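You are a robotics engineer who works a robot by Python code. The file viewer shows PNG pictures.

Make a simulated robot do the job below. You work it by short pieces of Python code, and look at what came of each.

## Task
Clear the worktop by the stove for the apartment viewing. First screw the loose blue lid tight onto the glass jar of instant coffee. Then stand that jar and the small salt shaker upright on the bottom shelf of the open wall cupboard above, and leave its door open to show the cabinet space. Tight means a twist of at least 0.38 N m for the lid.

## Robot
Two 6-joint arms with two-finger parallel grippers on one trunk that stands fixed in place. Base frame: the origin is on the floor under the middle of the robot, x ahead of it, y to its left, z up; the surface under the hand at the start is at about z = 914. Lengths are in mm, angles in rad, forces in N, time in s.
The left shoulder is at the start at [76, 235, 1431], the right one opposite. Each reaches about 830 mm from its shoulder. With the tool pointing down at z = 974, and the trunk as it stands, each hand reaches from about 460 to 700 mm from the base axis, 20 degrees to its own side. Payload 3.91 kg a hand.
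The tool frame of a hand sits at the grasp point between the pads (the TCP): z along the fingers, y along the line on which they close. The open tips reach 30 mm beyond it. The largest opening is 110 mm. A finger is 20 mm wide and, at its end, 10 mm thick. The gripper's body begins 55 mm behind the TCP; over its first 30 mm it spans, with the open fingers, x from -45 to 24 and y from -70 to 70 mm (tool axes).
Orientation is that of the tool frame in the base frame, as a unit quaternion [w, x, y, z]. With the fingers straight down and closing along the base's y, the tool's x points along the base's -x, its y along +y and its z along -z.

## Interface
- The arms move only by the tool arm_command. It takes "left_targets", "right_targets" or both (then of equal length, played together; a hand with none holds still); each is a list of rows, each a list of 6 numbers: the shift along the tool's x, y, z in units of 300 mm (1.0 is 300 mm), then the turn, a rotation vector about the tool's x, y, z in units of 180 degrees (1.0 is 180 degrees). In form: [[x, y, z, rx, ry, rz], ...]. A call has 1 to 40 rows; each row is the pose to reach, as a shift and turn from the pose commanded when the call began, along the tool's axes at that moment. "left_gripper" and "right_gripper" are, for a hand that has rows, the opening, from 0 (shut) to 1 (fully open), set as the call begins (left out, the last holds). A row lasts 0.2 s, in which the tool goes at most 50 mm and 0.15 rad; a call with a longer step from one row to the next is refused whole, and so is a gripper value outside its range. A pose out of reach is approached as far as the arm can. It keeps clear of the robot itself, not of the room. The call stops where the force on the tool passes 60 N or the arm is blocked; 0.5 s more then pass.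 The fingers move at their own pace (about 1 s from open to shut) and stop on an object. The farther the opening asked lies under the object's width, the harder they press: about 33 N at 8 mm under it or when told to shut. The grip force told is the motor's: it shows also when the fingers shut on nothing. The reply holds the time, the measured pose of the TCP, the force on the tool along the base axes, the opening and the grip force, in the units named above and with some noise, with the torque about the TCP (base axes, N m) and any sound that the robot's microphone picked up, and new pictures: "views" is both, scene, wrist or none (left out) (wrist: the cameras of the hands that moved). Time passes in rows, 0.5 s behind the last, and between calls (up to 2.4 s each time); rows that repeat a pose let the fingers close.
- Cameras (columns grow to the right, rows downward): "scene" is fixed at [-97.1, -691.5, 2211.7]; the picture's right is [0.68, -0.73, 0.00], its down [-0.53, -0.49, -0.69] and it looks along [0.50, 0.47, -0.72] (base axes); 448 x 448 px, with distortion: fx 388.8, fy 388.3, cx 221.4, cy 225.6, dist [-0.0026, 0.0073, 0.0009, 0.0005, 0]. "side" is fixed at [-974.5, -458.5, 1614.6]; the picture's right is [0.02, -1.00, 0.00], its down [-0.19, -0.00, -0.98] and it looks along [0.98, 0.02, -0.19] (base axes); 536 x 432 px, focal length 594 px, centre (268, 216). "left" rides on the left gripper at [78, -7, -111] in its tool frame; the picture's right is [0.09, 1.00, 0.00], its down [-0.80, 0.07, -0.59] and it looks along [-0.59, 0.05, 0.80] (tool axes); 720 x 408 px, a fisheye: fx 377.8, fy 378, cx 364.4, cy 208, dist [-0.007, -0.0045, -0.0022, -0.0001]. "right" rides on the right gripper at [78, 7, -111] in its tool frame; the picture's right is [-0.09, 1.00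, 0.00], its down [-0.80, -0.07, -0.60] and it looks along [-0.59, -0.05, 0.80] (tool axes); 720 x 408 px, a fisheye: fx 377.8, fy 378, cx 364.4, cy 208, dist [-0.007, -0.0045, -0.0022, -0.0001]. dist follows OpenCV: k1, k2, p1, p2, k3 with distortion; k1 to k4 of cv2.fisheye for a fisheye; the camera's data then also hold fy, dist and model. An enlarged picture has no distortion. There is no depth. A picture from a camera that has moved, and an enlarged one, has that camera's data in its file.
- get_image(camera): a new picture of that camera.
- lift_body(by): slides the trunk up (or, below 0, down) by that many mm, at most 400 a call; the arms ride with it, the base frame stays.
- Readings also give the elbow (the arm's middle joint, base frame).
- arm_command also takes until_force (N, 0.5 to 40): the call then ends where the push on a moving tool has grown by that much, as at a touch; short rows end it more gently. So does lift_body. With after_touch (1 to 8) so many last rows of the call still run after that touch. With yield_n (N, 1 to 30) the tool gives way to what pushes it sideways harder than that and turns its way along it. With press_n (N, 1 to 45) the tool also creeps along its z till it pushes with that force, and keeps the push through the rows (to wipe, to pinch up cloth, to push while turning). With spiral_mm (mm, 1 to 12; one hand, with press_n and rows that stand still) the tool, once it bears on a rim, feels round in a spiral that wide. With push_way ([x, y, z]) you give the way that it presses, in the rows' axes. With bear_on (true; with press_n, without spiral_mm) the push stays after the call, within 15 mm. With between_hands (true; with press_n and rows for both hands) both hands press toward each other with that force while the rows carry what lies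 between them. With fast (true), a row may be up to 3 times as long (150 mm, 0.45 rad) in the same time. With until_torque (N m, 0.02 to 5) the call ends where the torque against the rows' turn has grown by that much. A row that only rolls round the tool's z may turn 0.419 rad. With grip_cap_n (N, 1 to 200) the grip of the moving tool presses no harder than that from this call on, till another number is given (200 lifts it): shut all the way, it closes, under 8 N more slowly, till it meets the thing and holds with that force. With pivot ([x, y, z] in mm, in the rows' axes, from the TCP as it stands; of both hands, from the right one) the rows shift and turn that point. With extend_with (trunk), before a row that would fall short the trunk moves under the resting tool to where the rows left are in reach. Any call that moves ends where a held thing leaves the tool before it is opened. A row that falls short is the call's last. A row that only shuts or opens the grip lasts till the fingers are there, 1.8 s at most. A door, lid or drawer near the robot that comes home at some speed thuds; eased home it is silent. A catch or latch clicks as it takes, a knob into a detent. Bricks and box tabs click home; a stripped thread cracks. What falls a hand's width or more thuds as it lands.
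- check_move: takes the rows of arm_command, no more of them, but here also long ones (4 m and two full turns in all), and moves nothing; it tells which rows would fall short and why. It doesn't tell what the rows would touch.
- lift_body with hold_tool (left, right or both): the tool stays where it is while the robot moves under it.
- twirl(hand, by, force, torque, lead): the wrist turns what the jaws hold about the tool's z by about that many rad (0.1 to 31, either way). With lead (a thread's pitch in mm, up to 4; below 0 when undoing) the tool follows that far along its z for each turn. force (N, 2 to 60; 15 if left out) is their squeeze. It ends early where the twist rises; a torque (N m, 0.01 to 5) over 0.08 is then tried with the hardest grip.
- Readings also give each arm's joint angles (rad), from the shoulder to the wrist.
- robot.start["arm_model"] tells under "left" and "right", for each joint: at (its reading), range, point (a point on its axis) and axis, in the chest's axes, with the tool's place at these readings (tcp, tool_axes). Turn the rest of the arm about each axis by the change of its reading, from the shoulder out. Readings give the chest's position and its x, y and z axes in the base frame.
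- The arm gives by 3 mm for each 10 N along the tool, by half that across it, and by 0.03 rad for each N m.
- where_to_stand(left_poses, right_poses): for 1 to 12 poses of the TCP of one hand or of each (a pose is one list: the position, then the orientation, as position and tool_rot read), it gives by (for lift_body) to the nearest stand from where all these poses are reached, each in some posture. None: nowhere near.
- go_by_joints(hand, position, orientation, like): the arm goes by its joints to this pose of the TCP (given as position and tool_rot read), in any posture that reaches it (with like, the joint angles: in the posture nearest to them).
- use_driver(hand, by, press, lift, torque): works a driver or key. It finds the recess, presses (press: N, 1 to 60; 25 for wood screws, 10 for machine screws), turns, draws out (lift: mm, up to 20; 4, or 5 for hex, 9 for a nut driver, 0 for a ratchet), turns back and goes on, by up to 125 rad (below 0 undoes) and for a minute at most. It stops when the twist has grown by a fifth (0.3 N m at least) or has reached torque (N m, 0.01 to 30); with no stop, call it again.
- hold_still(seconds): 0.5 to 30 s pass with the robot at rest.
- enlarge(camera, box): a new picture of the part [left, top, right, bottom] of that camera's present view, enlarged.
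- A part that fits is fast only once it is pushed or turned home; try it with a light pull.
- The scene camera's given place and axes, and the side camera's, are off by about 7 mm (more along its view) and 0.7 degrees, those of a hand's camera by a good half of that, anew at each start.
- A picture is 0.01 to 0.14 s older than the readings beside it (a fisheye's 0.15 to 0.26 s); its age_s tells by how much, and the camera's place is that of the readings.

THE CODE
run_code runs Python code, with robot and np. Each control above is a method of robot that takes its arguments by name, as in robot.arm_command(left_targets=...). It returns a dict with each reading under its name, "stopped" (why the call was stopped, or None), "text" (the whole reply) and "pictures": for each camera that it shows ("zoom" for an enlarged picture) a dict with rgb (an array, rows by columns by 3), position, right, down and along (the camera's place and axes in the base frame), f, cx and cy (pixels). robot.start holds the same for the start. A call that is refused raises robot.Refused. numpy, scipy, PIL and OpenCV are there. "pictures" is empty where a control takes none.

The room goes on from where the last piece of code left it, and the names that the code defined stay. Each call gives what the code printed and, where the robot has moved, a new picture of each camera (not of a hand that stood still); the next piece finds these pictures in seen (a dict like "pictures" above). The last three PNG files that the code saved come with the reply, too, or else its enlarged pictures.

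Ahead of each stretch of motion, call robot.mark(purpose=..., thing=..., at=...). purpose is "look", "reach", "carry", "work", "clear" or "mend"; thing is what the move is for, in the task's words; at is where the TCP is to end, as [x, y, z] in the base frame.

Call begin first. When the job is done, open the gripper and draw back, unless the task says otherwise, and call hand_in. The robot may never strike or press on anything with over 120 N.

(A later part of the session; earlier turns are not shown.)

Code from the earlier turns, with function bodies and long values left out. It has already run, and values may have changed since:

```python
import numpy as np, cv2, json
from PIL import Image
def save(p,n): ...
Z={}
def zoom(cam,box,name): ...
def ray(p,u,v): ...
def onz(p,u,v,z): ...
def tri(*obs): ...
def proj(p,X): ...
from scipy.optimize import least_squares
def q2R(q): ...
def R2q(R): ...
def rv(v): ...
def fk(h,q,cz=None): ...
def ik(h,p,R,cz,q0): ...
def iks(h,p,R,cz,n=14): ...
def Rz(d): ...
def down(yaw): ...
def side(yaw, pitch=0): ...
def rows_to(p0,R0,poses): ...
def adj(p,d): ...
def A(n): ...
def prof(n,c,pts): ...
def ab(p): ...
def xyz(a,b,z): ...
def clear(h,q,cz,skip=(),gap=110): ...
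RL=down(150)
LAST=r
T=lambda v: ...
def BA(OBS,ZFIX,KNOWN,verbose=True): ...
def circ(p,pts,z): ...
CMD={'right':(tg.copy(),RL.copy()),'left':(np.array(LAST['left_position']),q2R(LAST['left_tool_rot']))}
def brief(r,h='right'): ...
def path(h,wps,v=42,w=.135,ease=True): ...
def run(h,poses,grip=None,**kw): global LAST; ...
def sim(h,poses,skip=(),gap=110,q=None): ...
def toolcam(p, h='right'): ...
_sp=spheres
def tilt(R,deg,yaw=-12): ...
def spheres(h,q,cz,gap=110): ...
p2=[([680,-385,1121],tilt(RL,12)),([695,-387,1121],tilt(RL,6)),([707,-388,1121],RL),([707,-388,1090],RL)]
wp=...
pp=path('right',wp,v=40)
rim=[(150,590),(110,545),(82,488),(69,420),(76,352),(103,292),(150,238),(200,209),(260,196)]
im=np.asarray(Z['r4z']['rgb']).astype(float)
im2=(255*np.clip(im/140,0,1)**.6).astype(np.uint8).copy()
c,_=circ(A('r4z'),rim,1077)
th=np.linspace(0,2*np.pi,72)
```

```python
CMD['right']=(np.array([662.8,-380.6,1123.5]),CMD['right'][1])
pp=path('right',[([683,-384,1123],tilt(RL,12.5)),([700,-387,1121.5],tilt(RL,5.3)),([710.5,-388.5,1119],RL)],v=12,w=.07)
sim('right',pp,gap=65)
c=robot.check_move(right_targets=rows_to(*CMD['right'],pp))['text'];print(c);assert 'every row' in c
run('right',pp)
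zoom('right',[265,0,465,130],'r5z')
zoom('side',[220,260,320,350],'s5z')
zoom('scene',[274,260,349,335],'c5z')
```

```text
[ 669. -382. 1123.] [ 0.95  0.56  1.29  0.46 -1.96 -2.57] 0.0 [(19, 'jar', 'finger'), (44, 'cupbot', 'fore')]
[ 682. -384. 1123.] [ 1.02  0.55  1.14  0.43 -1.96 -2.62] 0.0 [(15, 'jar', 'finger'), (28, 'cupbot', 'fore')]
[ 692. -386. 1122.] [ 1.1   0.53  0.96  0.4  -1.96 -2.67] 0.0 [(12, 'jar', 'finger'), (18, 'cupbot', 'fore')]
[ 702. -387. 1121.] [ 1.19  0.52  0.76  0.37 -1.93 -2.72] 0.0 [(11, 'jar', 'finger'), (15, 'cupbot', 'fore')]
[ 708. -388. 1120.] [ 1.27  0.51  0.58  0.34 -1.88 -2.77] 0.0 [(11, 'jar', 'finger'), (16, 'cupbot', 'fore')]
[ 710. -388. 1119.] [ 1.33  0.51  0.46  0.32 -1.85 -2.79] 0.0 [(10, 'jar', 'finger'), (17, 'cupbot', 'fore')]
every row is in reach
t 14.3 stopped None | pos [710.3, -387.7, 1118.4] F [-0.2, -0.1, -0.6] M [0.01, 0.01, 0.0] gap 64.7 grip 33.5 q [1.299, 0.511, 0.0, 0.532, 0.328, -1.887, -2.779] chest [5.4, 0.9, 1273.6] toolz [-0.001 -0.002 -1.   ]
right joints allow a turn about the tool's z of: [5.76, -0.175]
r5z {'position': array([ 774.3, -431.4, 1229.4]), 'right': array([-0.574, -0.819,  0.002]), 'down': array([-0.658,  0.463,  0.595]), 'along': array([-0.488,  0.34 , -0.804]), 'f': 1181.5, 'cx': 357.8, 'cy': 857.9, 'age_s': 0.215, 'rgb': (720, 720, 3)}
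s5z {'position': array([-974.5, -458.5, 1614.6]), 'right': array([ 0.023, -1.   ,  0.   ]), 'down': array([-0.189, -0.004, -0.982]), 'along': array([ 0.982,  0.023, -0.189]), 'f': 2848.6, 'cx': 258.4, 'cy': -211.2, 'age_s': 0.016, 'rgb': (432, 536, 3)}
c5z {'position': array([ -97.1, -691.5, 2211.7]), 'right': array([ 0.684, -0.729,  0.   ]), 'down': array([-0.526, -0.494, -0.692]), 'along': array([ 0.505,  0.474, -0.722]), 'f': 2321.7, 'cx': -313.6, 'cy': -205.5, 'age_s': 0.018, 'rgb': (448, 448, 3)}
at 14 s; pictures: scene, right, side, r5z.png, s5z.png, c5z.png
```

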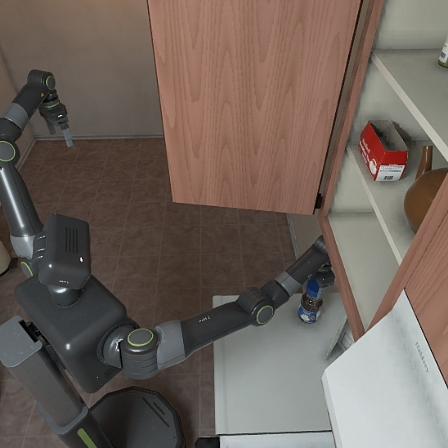

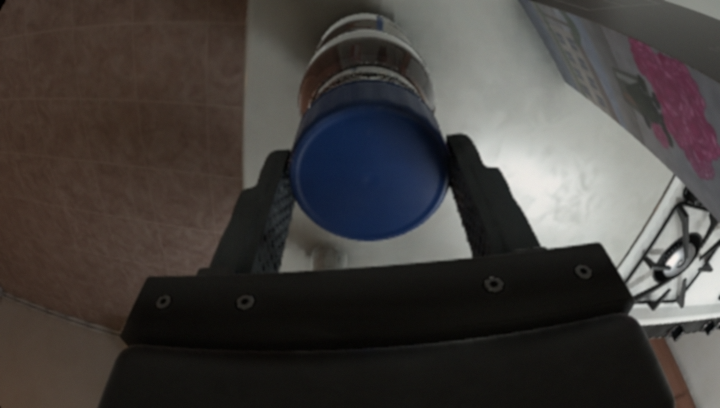

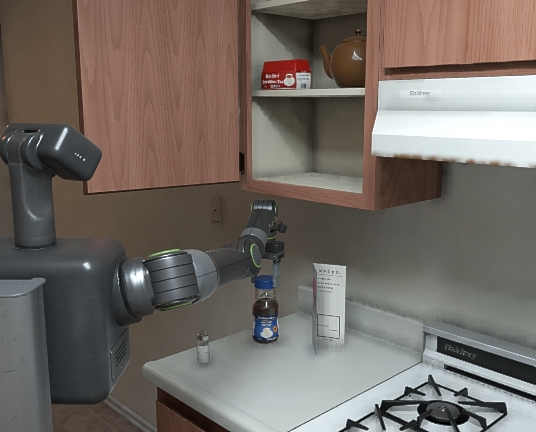

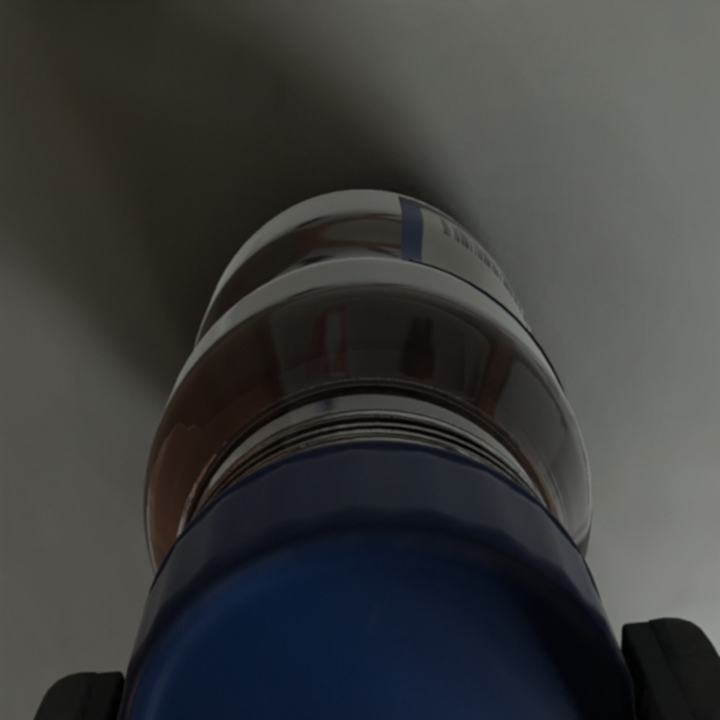

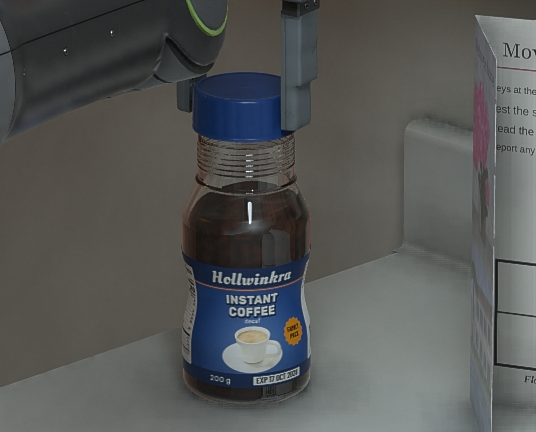

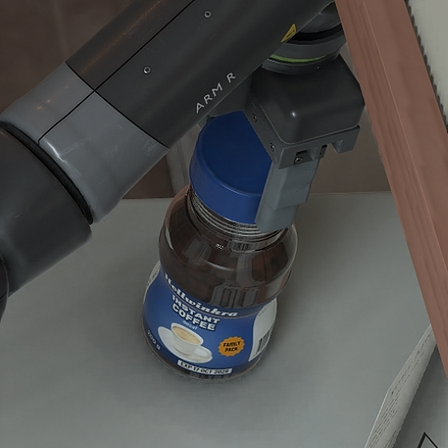

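```python
def up(name,box,k,out,gam=1.):
    im=np.asarray(Z[name]['rgb']).astype(float)[box[1]:box[3],box[0]:box[2]]
    im=cv2.resize((255*(im/255)**gam).astype(np.uint8),None,fx=k,fy=k,interpolation=cv2.INTER_CUBIC); Image.fromarray(im).save(out); return im
p=A('r5z')
print('lid bottom',circ(p,[(185,527),(240,479),(300,451),(375,440),(450,451),(520,486),(575,545)],1080.5))
print('body top',circ(p,[(178,378),(215,325),(280,277),(365,256),(450,274),(520,322),(562,385)],1000))
print('base',circ(p,[(210,305),(250,238),(300,202),(360,189),(420,200),(470,235),(515,295)],920))
for z in (1022,): print('body sides',(onz(p,143,505,z)+onz(p,593,490,z))/2)
print('neck sides',(onz(p,178,530,1046)+onz(p,564,520,1046))/2)
zoom('side',[240,270,290,310],'s5y');zoom('scene',[296,274,336,314],'c5y')
up('s5y',[120,90,420,340],3,'s5y.png',.7);up('c5y',[100,100,350,350],3,'c5y.png',.7)
```

```text
lid bottom (array([ 712.776, -388.513,   32.031]), np.float64(0.04552711258783759))
body top (array([ 710.838, -387.727,   40.519]), np.float64(0.18918324235286121))
base (array([ 711.296, -387.944,   40.252]), np.float64(0.5735131086487826))
body sides [ 715.892 -390.839 1022.   ]
neck sides [ 719.197 -393.414 1046.   ]
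s5y {'position': array([-974.5, -458.5, 1614.6]), 'right': array([ 0.023, -1.   ,  0.   ]), 'down': array([-0.189, -0.004, -0.982]), 'along': array([ 0.982,  0.023, -0.189]), 'f': 6361.8, 'cx': 300.2, 'cy': -577.3, 'age_s': 0.016, 'rgb': (432, 536, 3)}
c5y {'position': array([ -97.1, -691.5, 2211.7]), 'right': array([ 0.684, -0.729,  0.   ]), 'down': array([-0.526, -0.494, -0.692]), 'along': array([ 0.505,  0.474, -0.722]), 'f': 4349.5, 'cx': -833.5, 'cy': -541.4, 'age_s': 0.018, 'rgb': (448, 448, 3)}
at 14 s; pictures: s5y.png, c5y.png
```

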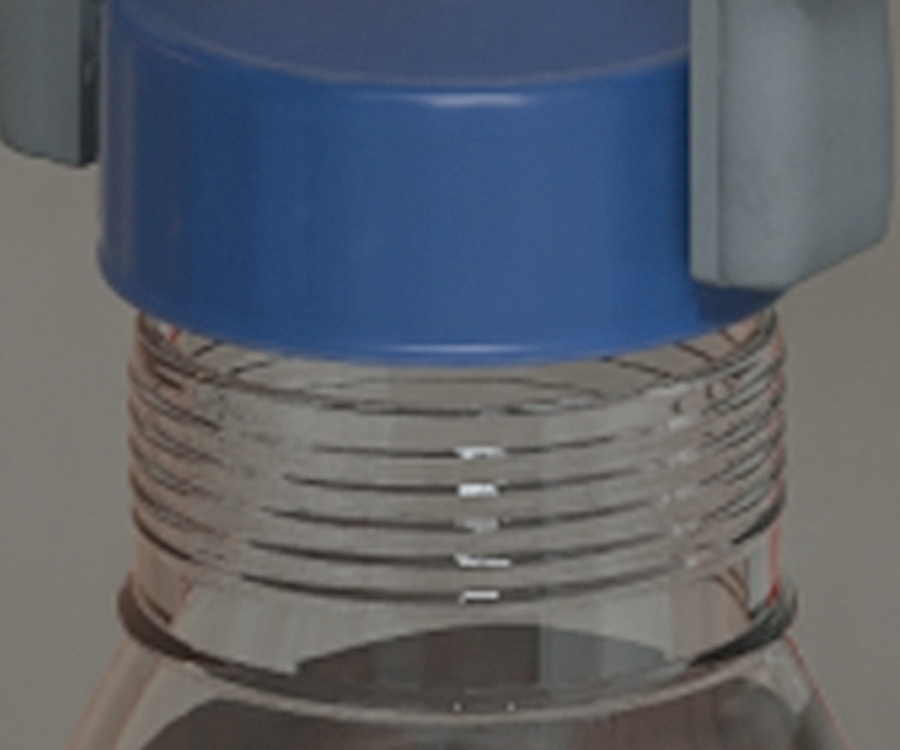

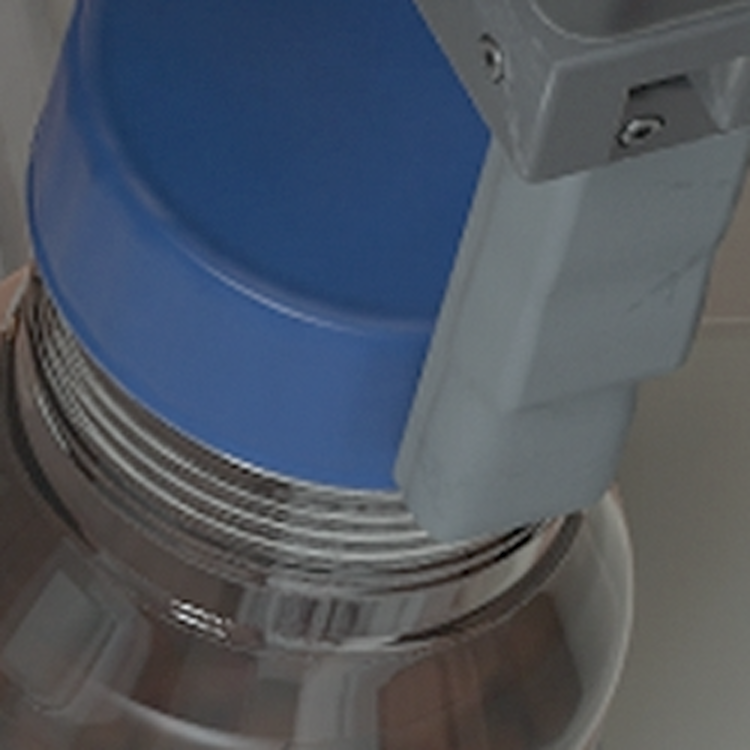

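```python
def circr(p,pts,z,r):
    Q=np.array([onz(p,u,v,z)[:2] for u,v in pts]); c0=circ(p,pts,z)[0][:2]; s=least_squares(lambda c:np.linalg.norm(Q-c,axis=1)-r,c0); return s.x,np.abs(s.fun).max()
pts=[(100+(u-1)/3,100+(v-1)/3) for u,v in [(26,200),(40,280),(100,373),(200,450),(300,483),(390,491)]]
print('lid',circ(A('c5y'),pts,1082.5),circr(A('c5y'),pts,1082.5,32.2))
im=up('cj',[170,75,320,225],5,'o.png',.7).copy()
for u,v in proj(A('cj'),np.c_[709.3+29*np.cos(th),-389.3+29*np.sin(th),1077+0*th]): cv2.circle(im,(int((u-170)*5+2),int((v-75)*5+2)),2,(255,0,0),-1)
Image.fromarray(im).save('o.png')
```

```text
lid (array([ 708.277, -388.693,   31.046]), np.float64(0.16897670355989547)) (array([ 709.642, -388.829]), np.float64(0.3419729825533011))
at 14 s; pictures: o.png
```

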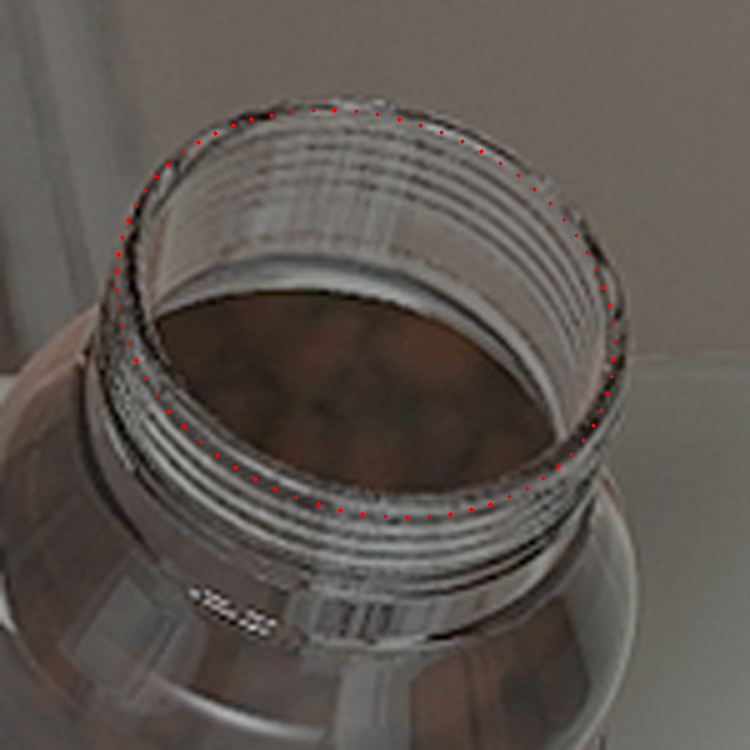

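```python
p0_=CMD['right'][0]
pp=[(p0_+[0.4,-1.0,-dz],RL) for dz in np.arange(2.5,28,2.5)]
run('right',pp,until_force=4)
zoom('side',[220,260,320,350],'s6z');zoom('scene',[274,260,349,335],'c6z')
```

```text
t 15.8 stopped stopped in row 5 (right hand): the force on the tool changed by as much as was asked; the commanded pose now lies on the row's line, as far along as the tool got | pos [711.2, -390.3, 1113.5] F [0.6, -0.2, 1.6] M [0.03, -0.02, 0.0] gap 64.7 grip 33.1 q [1.299, 0.511, 0.0, 0.513, 0.326, -1.866, -2.784] chest [5.3, 1.2, 1273.6] toolz [-0.001 -0.002 -1.   ]
right joints allow a turn about the tool's z of: [5.76, -0.175]
stopped in row 5 (right hand): the force on the tool changed by as much as was asked; the commanded pose now lies on the row's line, as far along as the tool got
s6z {'position': array([-974.5, -458.5, 1614.6]), 'right': array([ 0.023, -1.   ,  0.   ]), 'down': array([-0.189, -0.004, -0.982]), 'along': array([ 0.982,  0.023, -0.189]), 'f': 2848.6, 'cx': 258.4, 'cy': -211.2, 'age_s': 0.046, 'rgb': (432, 536, 3)}
c6z {'position': array([ -97.1, -691.5, 2211.7]), 'right': array([ 0.684, -0.729,  0.   ]), 'down': array([-0.526, -0.494, -0.692]), 'along': array([ 0.505,  0.474, -0.722]), 'f': 2321.7, 'cx': -313.6, 'cy': -205.5, 'age_s': 0.048, 'rgb': (448, 448, 3)}
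at 16 s; pictures: scene, right, side, s6z.png, c6z.png
```

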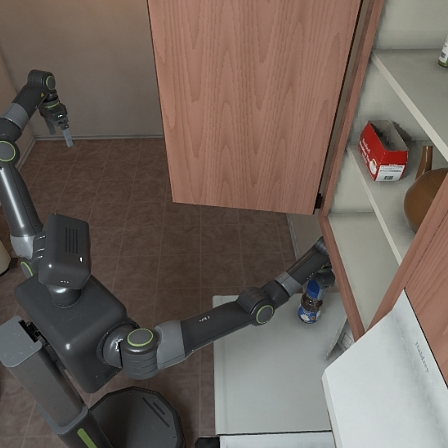

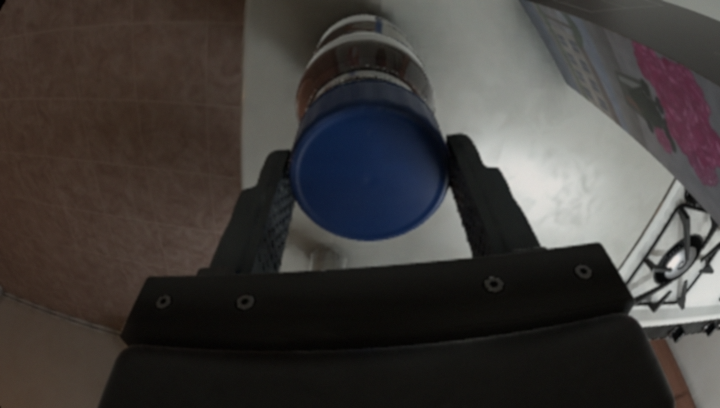

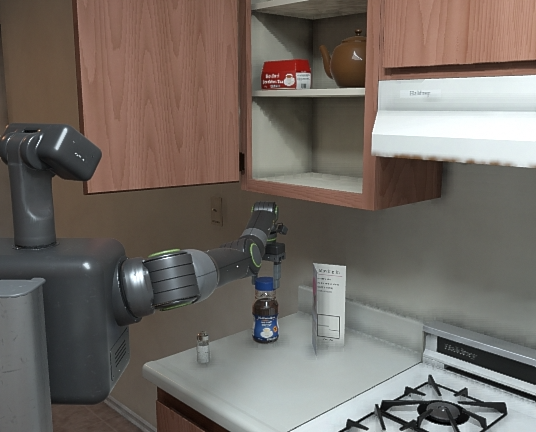

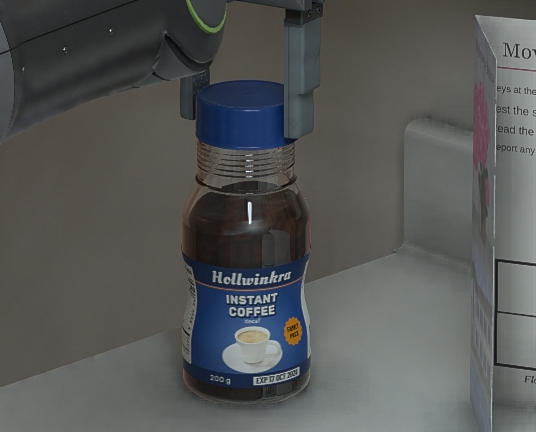

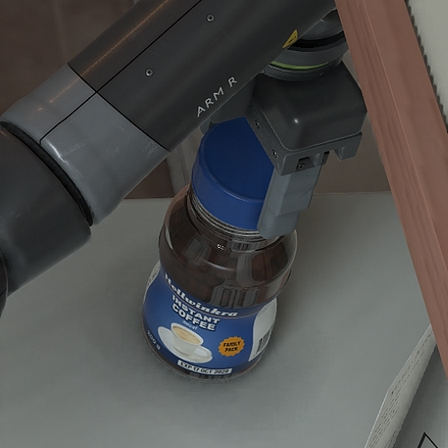

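```python
def zoom(cam,box,name,sv=True):
    p=robot.enlarge(camera=cam,box=box)['pictures']['zoom']; Z[name]=p
    if sv: save(p,name+'.png')
    return p
zoom('side',[240,270,290,310],'s6y');zoom('scene',[296,274,336,314],'c6y')
up('s6y',[120,90,420,340],3,'s6y.png',.7);up('c6y',[100,100,350,350],3,'c6y.png',.7)
zoom('right',[265,0,465,130],'r6z');
```

```text
at 16 s; pictures: s6y.png, c6y.png, r6z.png
```

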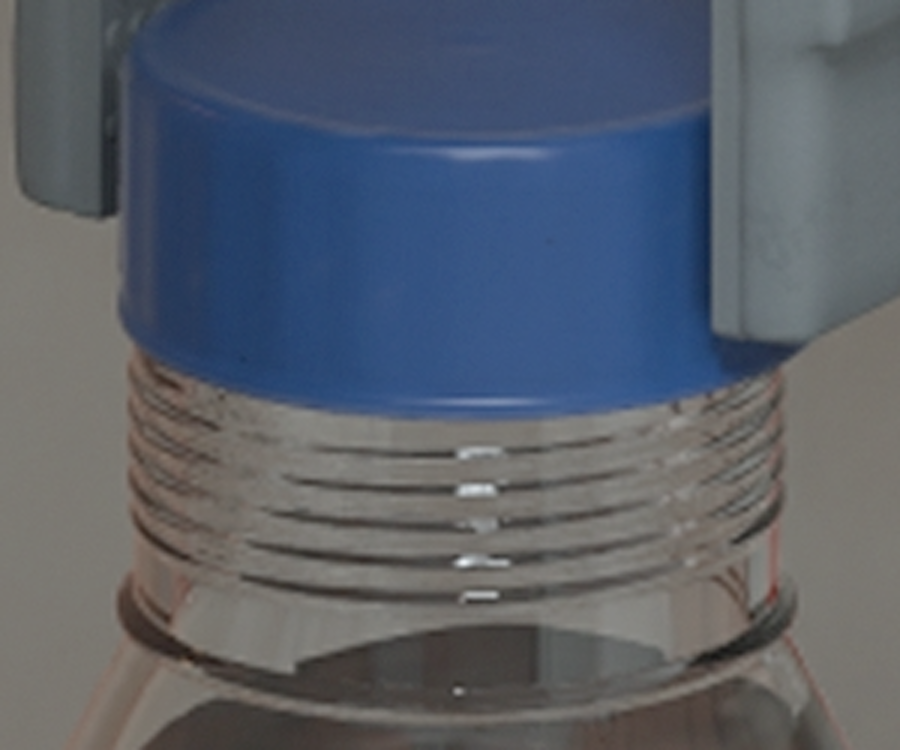

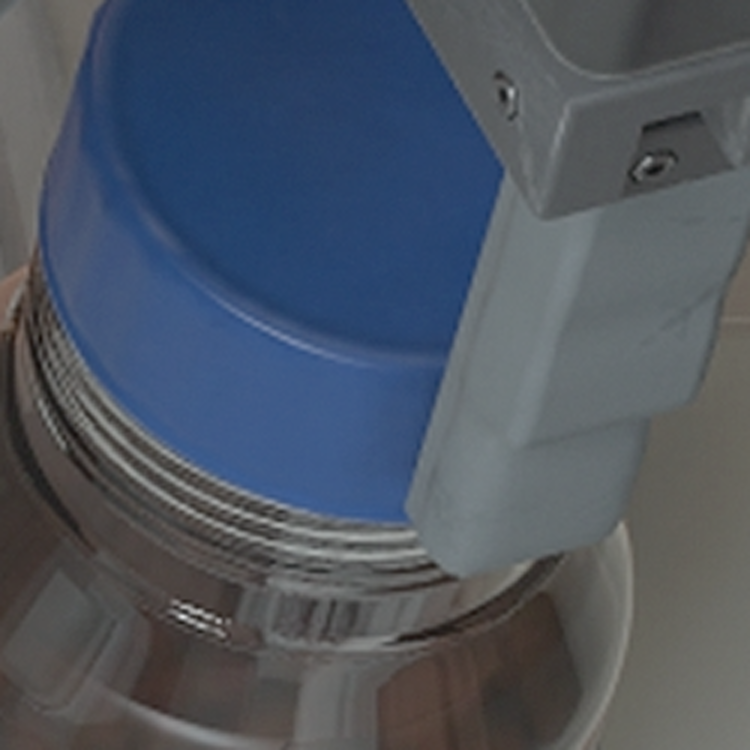

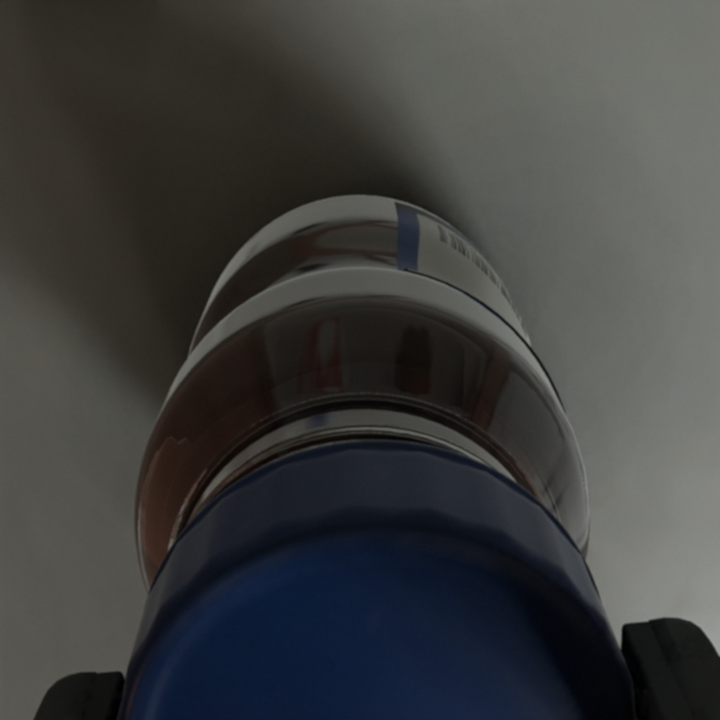

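```python
robot.mark(purpose='work',thing='blue lid',at=[711,-389.3,1095])
p0_=CMD['right'][0];CMD['right']=(p0_,RL)
pp=[(p0_+[-0.2,1.0,0],RL)]*8
run('right',pp,press_n=5)
zoom('side',[240,270,290,310],'s7y');zoom('scene',[296,274,336,314],'c7y')
up('s7y',[120,90,420,340],3,'s7y.png',.7);up('c7y',[100,100,350,350],3,'c7y.png',.7);
```

```text
t 17.6 stopped None | pos [710.7, -388.1, 1112.8] F [1.2, -1.1, 4.5] M [0.11, -0.02, -0.02] gap 64.7 grip 32.8 q [1.29, 0.511, 0.0, 0.531, 0.333, -1.873, -2.779] chest [4.8, 1.2, 1273.7] toolz [ 0.004  0.001 -1.   ]
right joints allow a turn about the tool's z of: [5.76, -0.175]
at 18 s; pictures: scene, side, s7y.png, c7y.png
```

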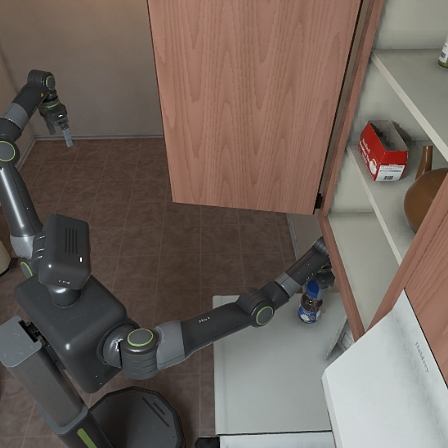

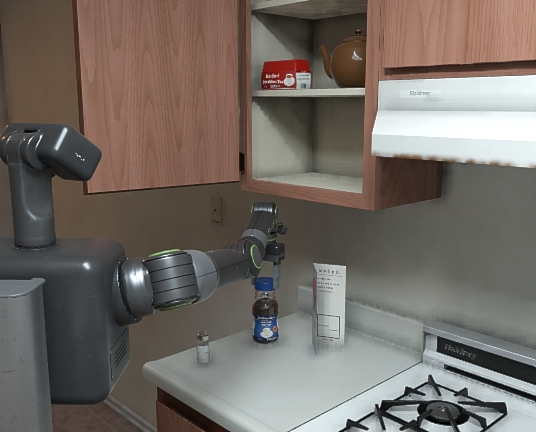

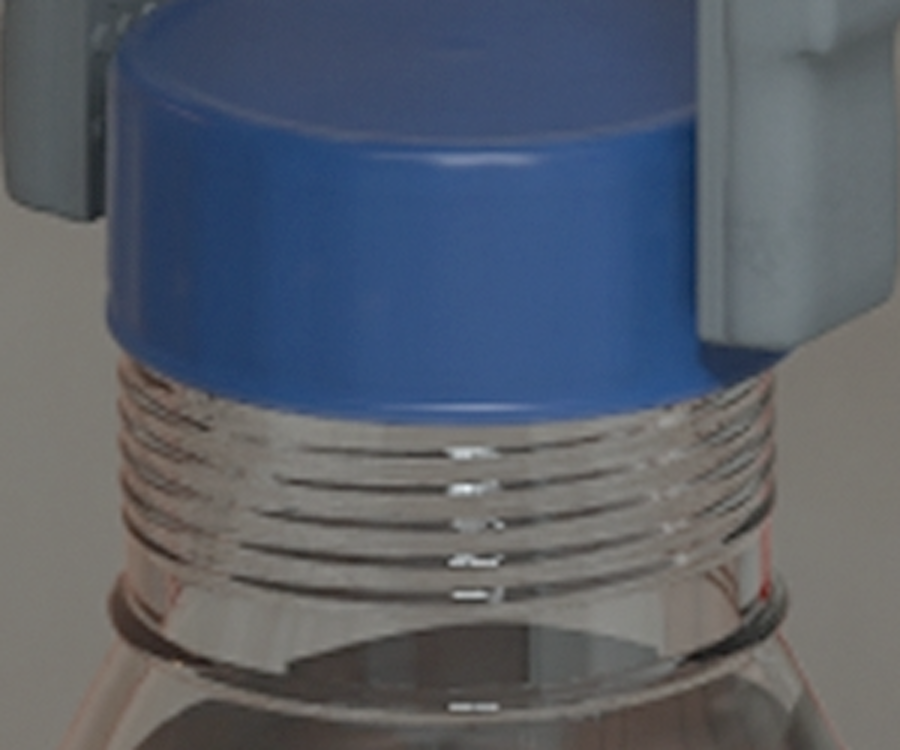

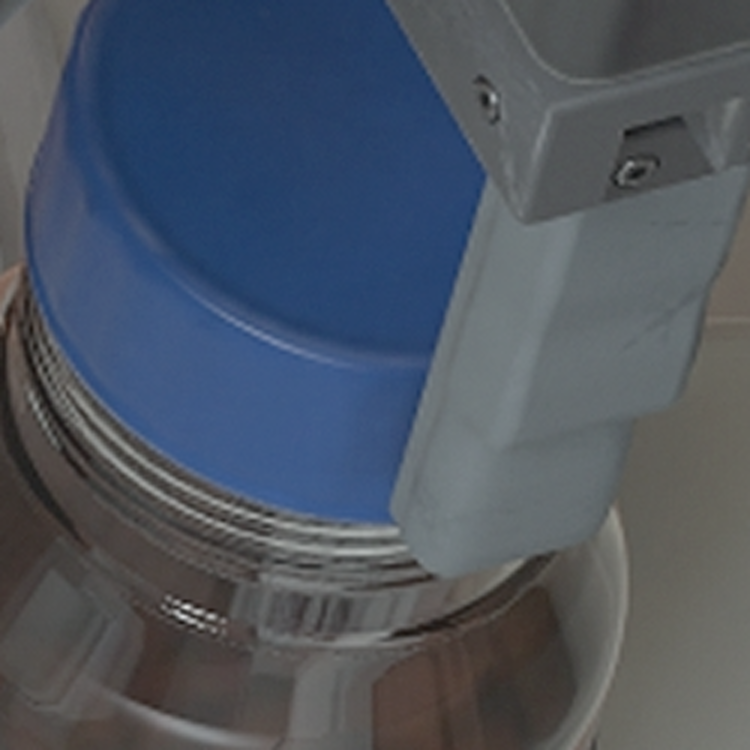

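```python
robot.mark(purpose='mend',thing='blue lid',at=[711,-388.5,1115])
p0_=CMD['right'][0];CMD['right']=(p0_,RL)
run('right',[(p0_+[0,0,3.5],RL)])
zoom('side',[240,270,290,310],'s7y');zoom('scene',[296,274,336,314],'c7y')
up('s7y',[120,90,420,340],3,'s7y.png',.7);up('c7y',[100,100,350,350],3,'c7y.png',.7);
```

```text
t 18.3 stopped None | pos [710.5, -388.4, 1114.1] F [-0.1, -0.2, 0.6] M [0.02, -0.01, -0.02] gap 64.7 grip 32.8 q [1.295, 0.511, 0.0, 0.527, 0.328, -1.876, -2.78] chest [6.0, 0.1, 1274.0] toolz [-0.001 -0.002 -1.   ]
right joints allow a turn about the tool's z of: [5.76, -0.175]
at 18 s; pictures: scene, side, s7y.png, c7y.png
```

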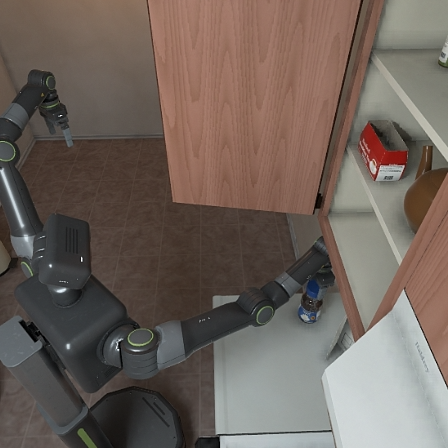

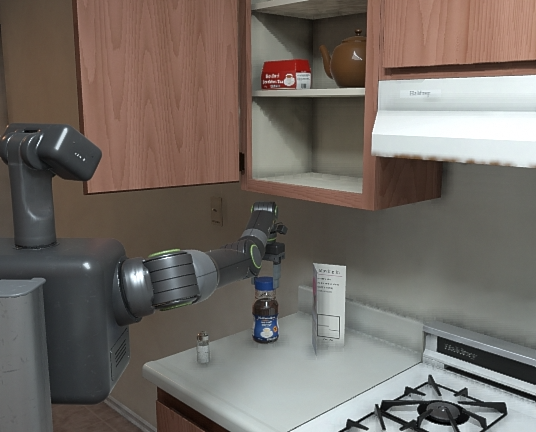

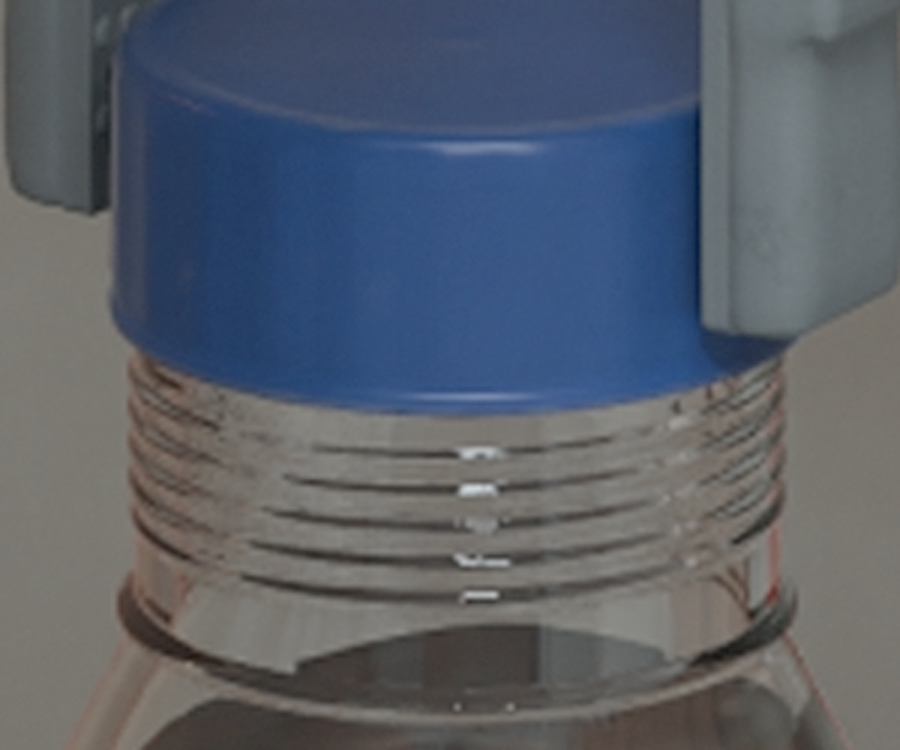

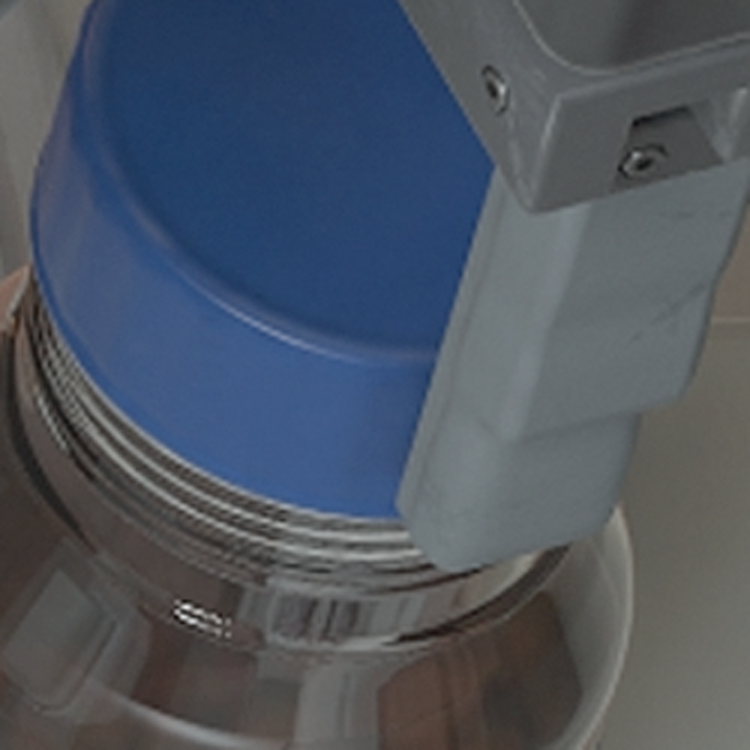

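```python
robot.mark(purpose='work',thing='blue lid',at=[711,-388.2,1095])
p0_=CMD['right'][0]
run('right',[(p0_,RL)]*6,press_n=8,spiral_mm=2.5)
zoom('side',[240,270,290,310],'s7y');zoom('scene',[296,274,336,314],'c7y')
up('s7y',[120,90,420,340],3,'s7y.png',.7);up('c7y',[100,100,350,350],3,'c7y.png',.7);
```

```text
t 36.5 stopped None | pos [711.9, -386.2, 1094.3] F [-2.3, 1.0, 8.7] M [0.08, 0.09, 0.01] gap 64.7 grip 33.5 q [1.283, 0.499, 0.0, 0.48, 0.325, -1.822, -2.772] chest [4.4, 2.7, 1272.3] toolz [-0.002 -0.001 -1.   ]
right joints allow a turn about the tool's z of: [5.76, -0.175]
the right tool went since the first touch: [1.6, 1.2, 0.1]
at 37 s; pictures: scene, right, side, s7y.png, c7y.png
```

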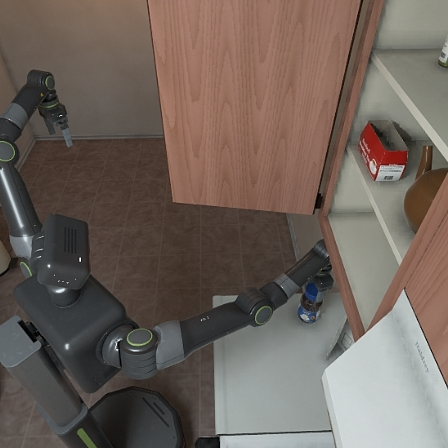

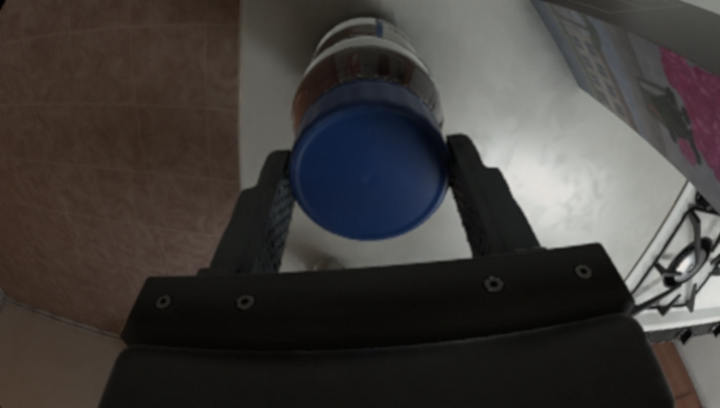

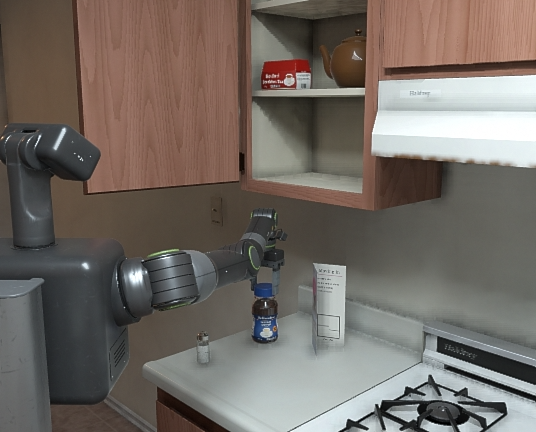

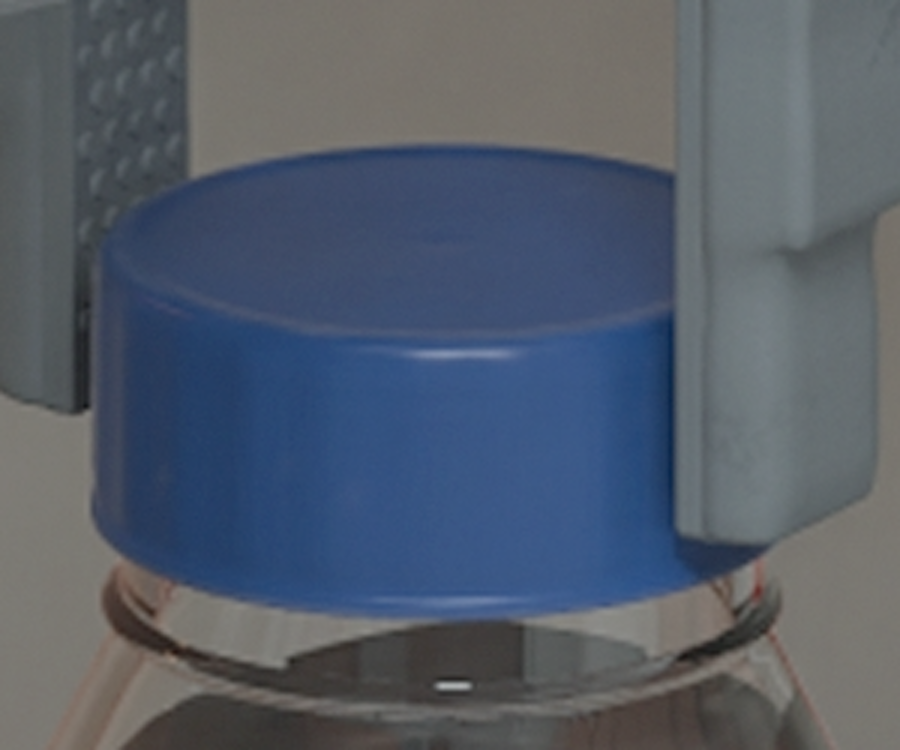

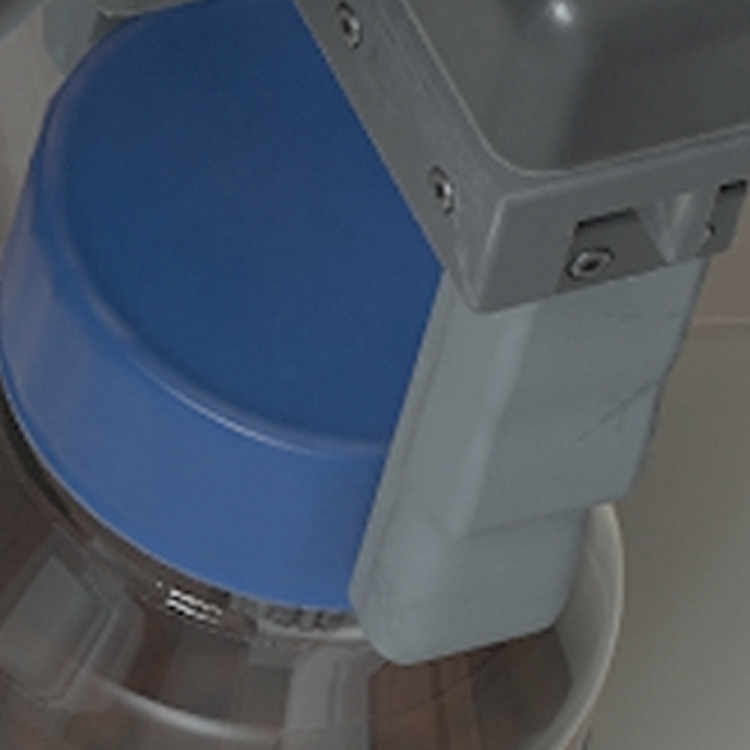

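```python
tc=toolcam(Z['r2z'])
for u,v,y in [(140,445,-32.4),(92,658,-32.4),(593,412,32.4),(662,614,32.4),(123,298,-33.3),(586,253,33.3)]:
    o,d=ray(tc,u,v);print((o+d*(y+.2-o[1])/d[1]).round(1))
robot.mark(purpose='work',thing='blue lid',at=[712.8,-389.5,1093])
p0_=CMD['right'][0];CMD['right']=(p0_,RL)
p1_=p0_+[0.9,-2.8,1.5]
run('right',[(p0_+[0,0,1],RL),(p0_+[0,0,1.5],RL),(p0_+[.4,-1.4,1.5],RL),(p1_,RL)],grip=73/110)
zoom('right',[255,60,485,290],'r8z');zoom('side',[240,270,290,310],'s7y');up('s7y',[100,110,440,360],3,'s7y.png',.7);
```

```text
[ -6.6 -32.2  18.9]
[ -8.2 -32.2 -21.4]
[-6.7 32.6 17.9]
[ -6.8  32.6 -22.3]
[ 10.3 -33.1  32.1]
[11.  33.5 31.8]
t 39.0 stopped None | pos [714.8, -391.1, 1090.5] F [-0.3, 0.2, 0.2] M [-0.03, 0.0, -0.01] gap 72.5 grip 0.1 q [1.293, 0.503, 0.0, 0.449, 0.318, -1.801, -2.793] chest [4.6, 1.7, 1273.6] toolz [-0.005 -0.003 -1.   ]
right joints allow a turn about the tool's z of: [5.76, -0.175]
at 39 s; pictures: scene, right, side, r8z.png, s7y.png
```

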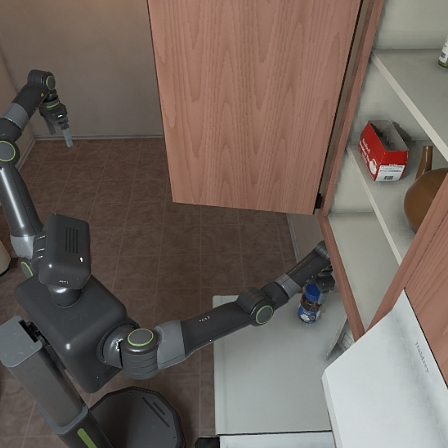

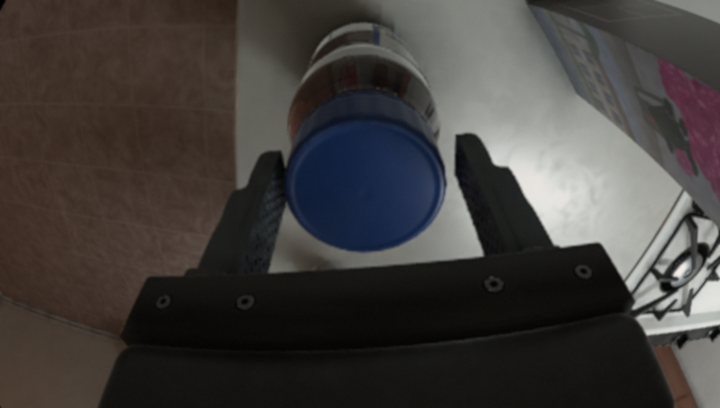

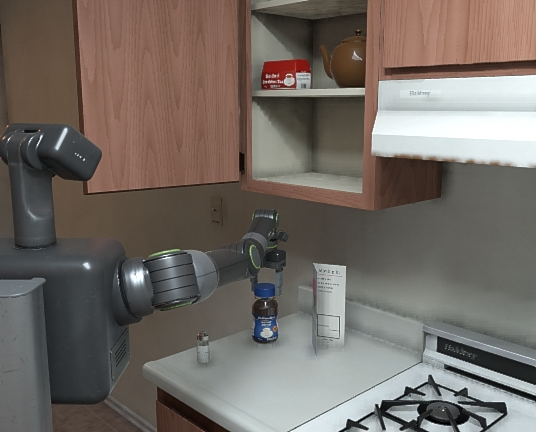

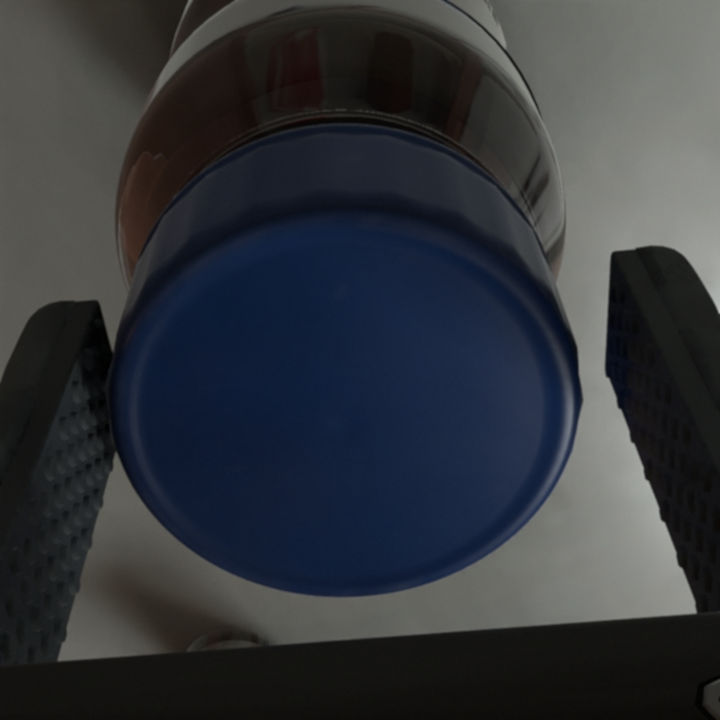

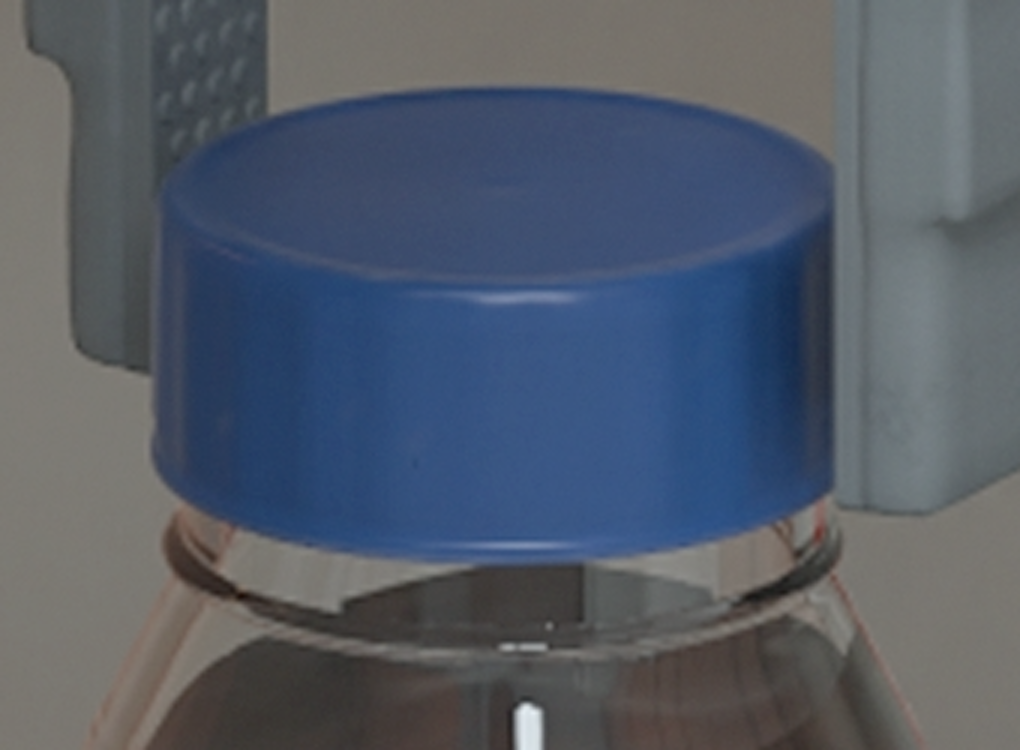

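```python
tc=toolcam(Z['r8z'])
top=[(107,385),(112,440),(160,520),(240,576),(340,596),(450,576),(530,515),(570,450),(582,398)]
for z in (9,10,11,12): print(z,circ(tc,top,z))
print(circ(tc,[(160,222),(230,154),(345,123),(440,143),(520,207)],34.3))
tc2=toolcam(Z['r2z'])
print(circ(tc2,[(120,352),(128,412),(175,488),(250,541),(355,564),(460,543),(545,482),(585,416),(597,360)],13.5))
```

```text
9 (array([ 0.896, -1.944, 30.843]), np.float64(0.42284322640920635))
10 (array([ 0.219, -2.004, 31.104]), np.float64(0.42643194145193775))
11 (array([-0.458, -2.064, 31.366]), np.float64(0.43002069538781384))
12 (array([-1.135, -2.123, 31.628]), np.float64(0.43360944166895976))
(array([ 0.825, -1.659, 31.211]), np.float64(0.02362803862256868))
(array([ 3.716,  0.311, 31.405]), np.float64(0.2807614737557991))
at 39 s; pictures: none, as the robot has not moved
```

```python
CMD['right']=(np.array(LAST['right_position']),RL)
p1_=CMD['right'][0]+[-.5,2.7,0.8]
robot.mark(purpose='work',thing='blue lid',at=p1_.tolist())
run('right',[(p1_,RL)]*3,grip=0)
zoom('right',[255,60,485,290],'r9z');zoom('side',[240,270,290,310],'s7y');up('s7y',[100,110,440,360],3,'s7y.png',.7);zoom('side',[220,275,310,350],'s9');
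```

```text
t 40.7 stopped None | pos [713.3, -388.7, 1090.0] F [0.9, 1.3, 0.8] M [0.03, -0.08, 0.03] gap 64.6 grip 32.7 q [1.278, 0.501, 0.0, 0.489, 0.325, -1.822, -2.789] chest [4.9, 1.8, 1273.6] toolz [-0.002 -0.001 -1.   ]
right joints allow a turn about the tool's z of: [5.76, -0.175]
at 41 s; pictures: scene, right, side, r9z.png, s7y.png, s9.png
```

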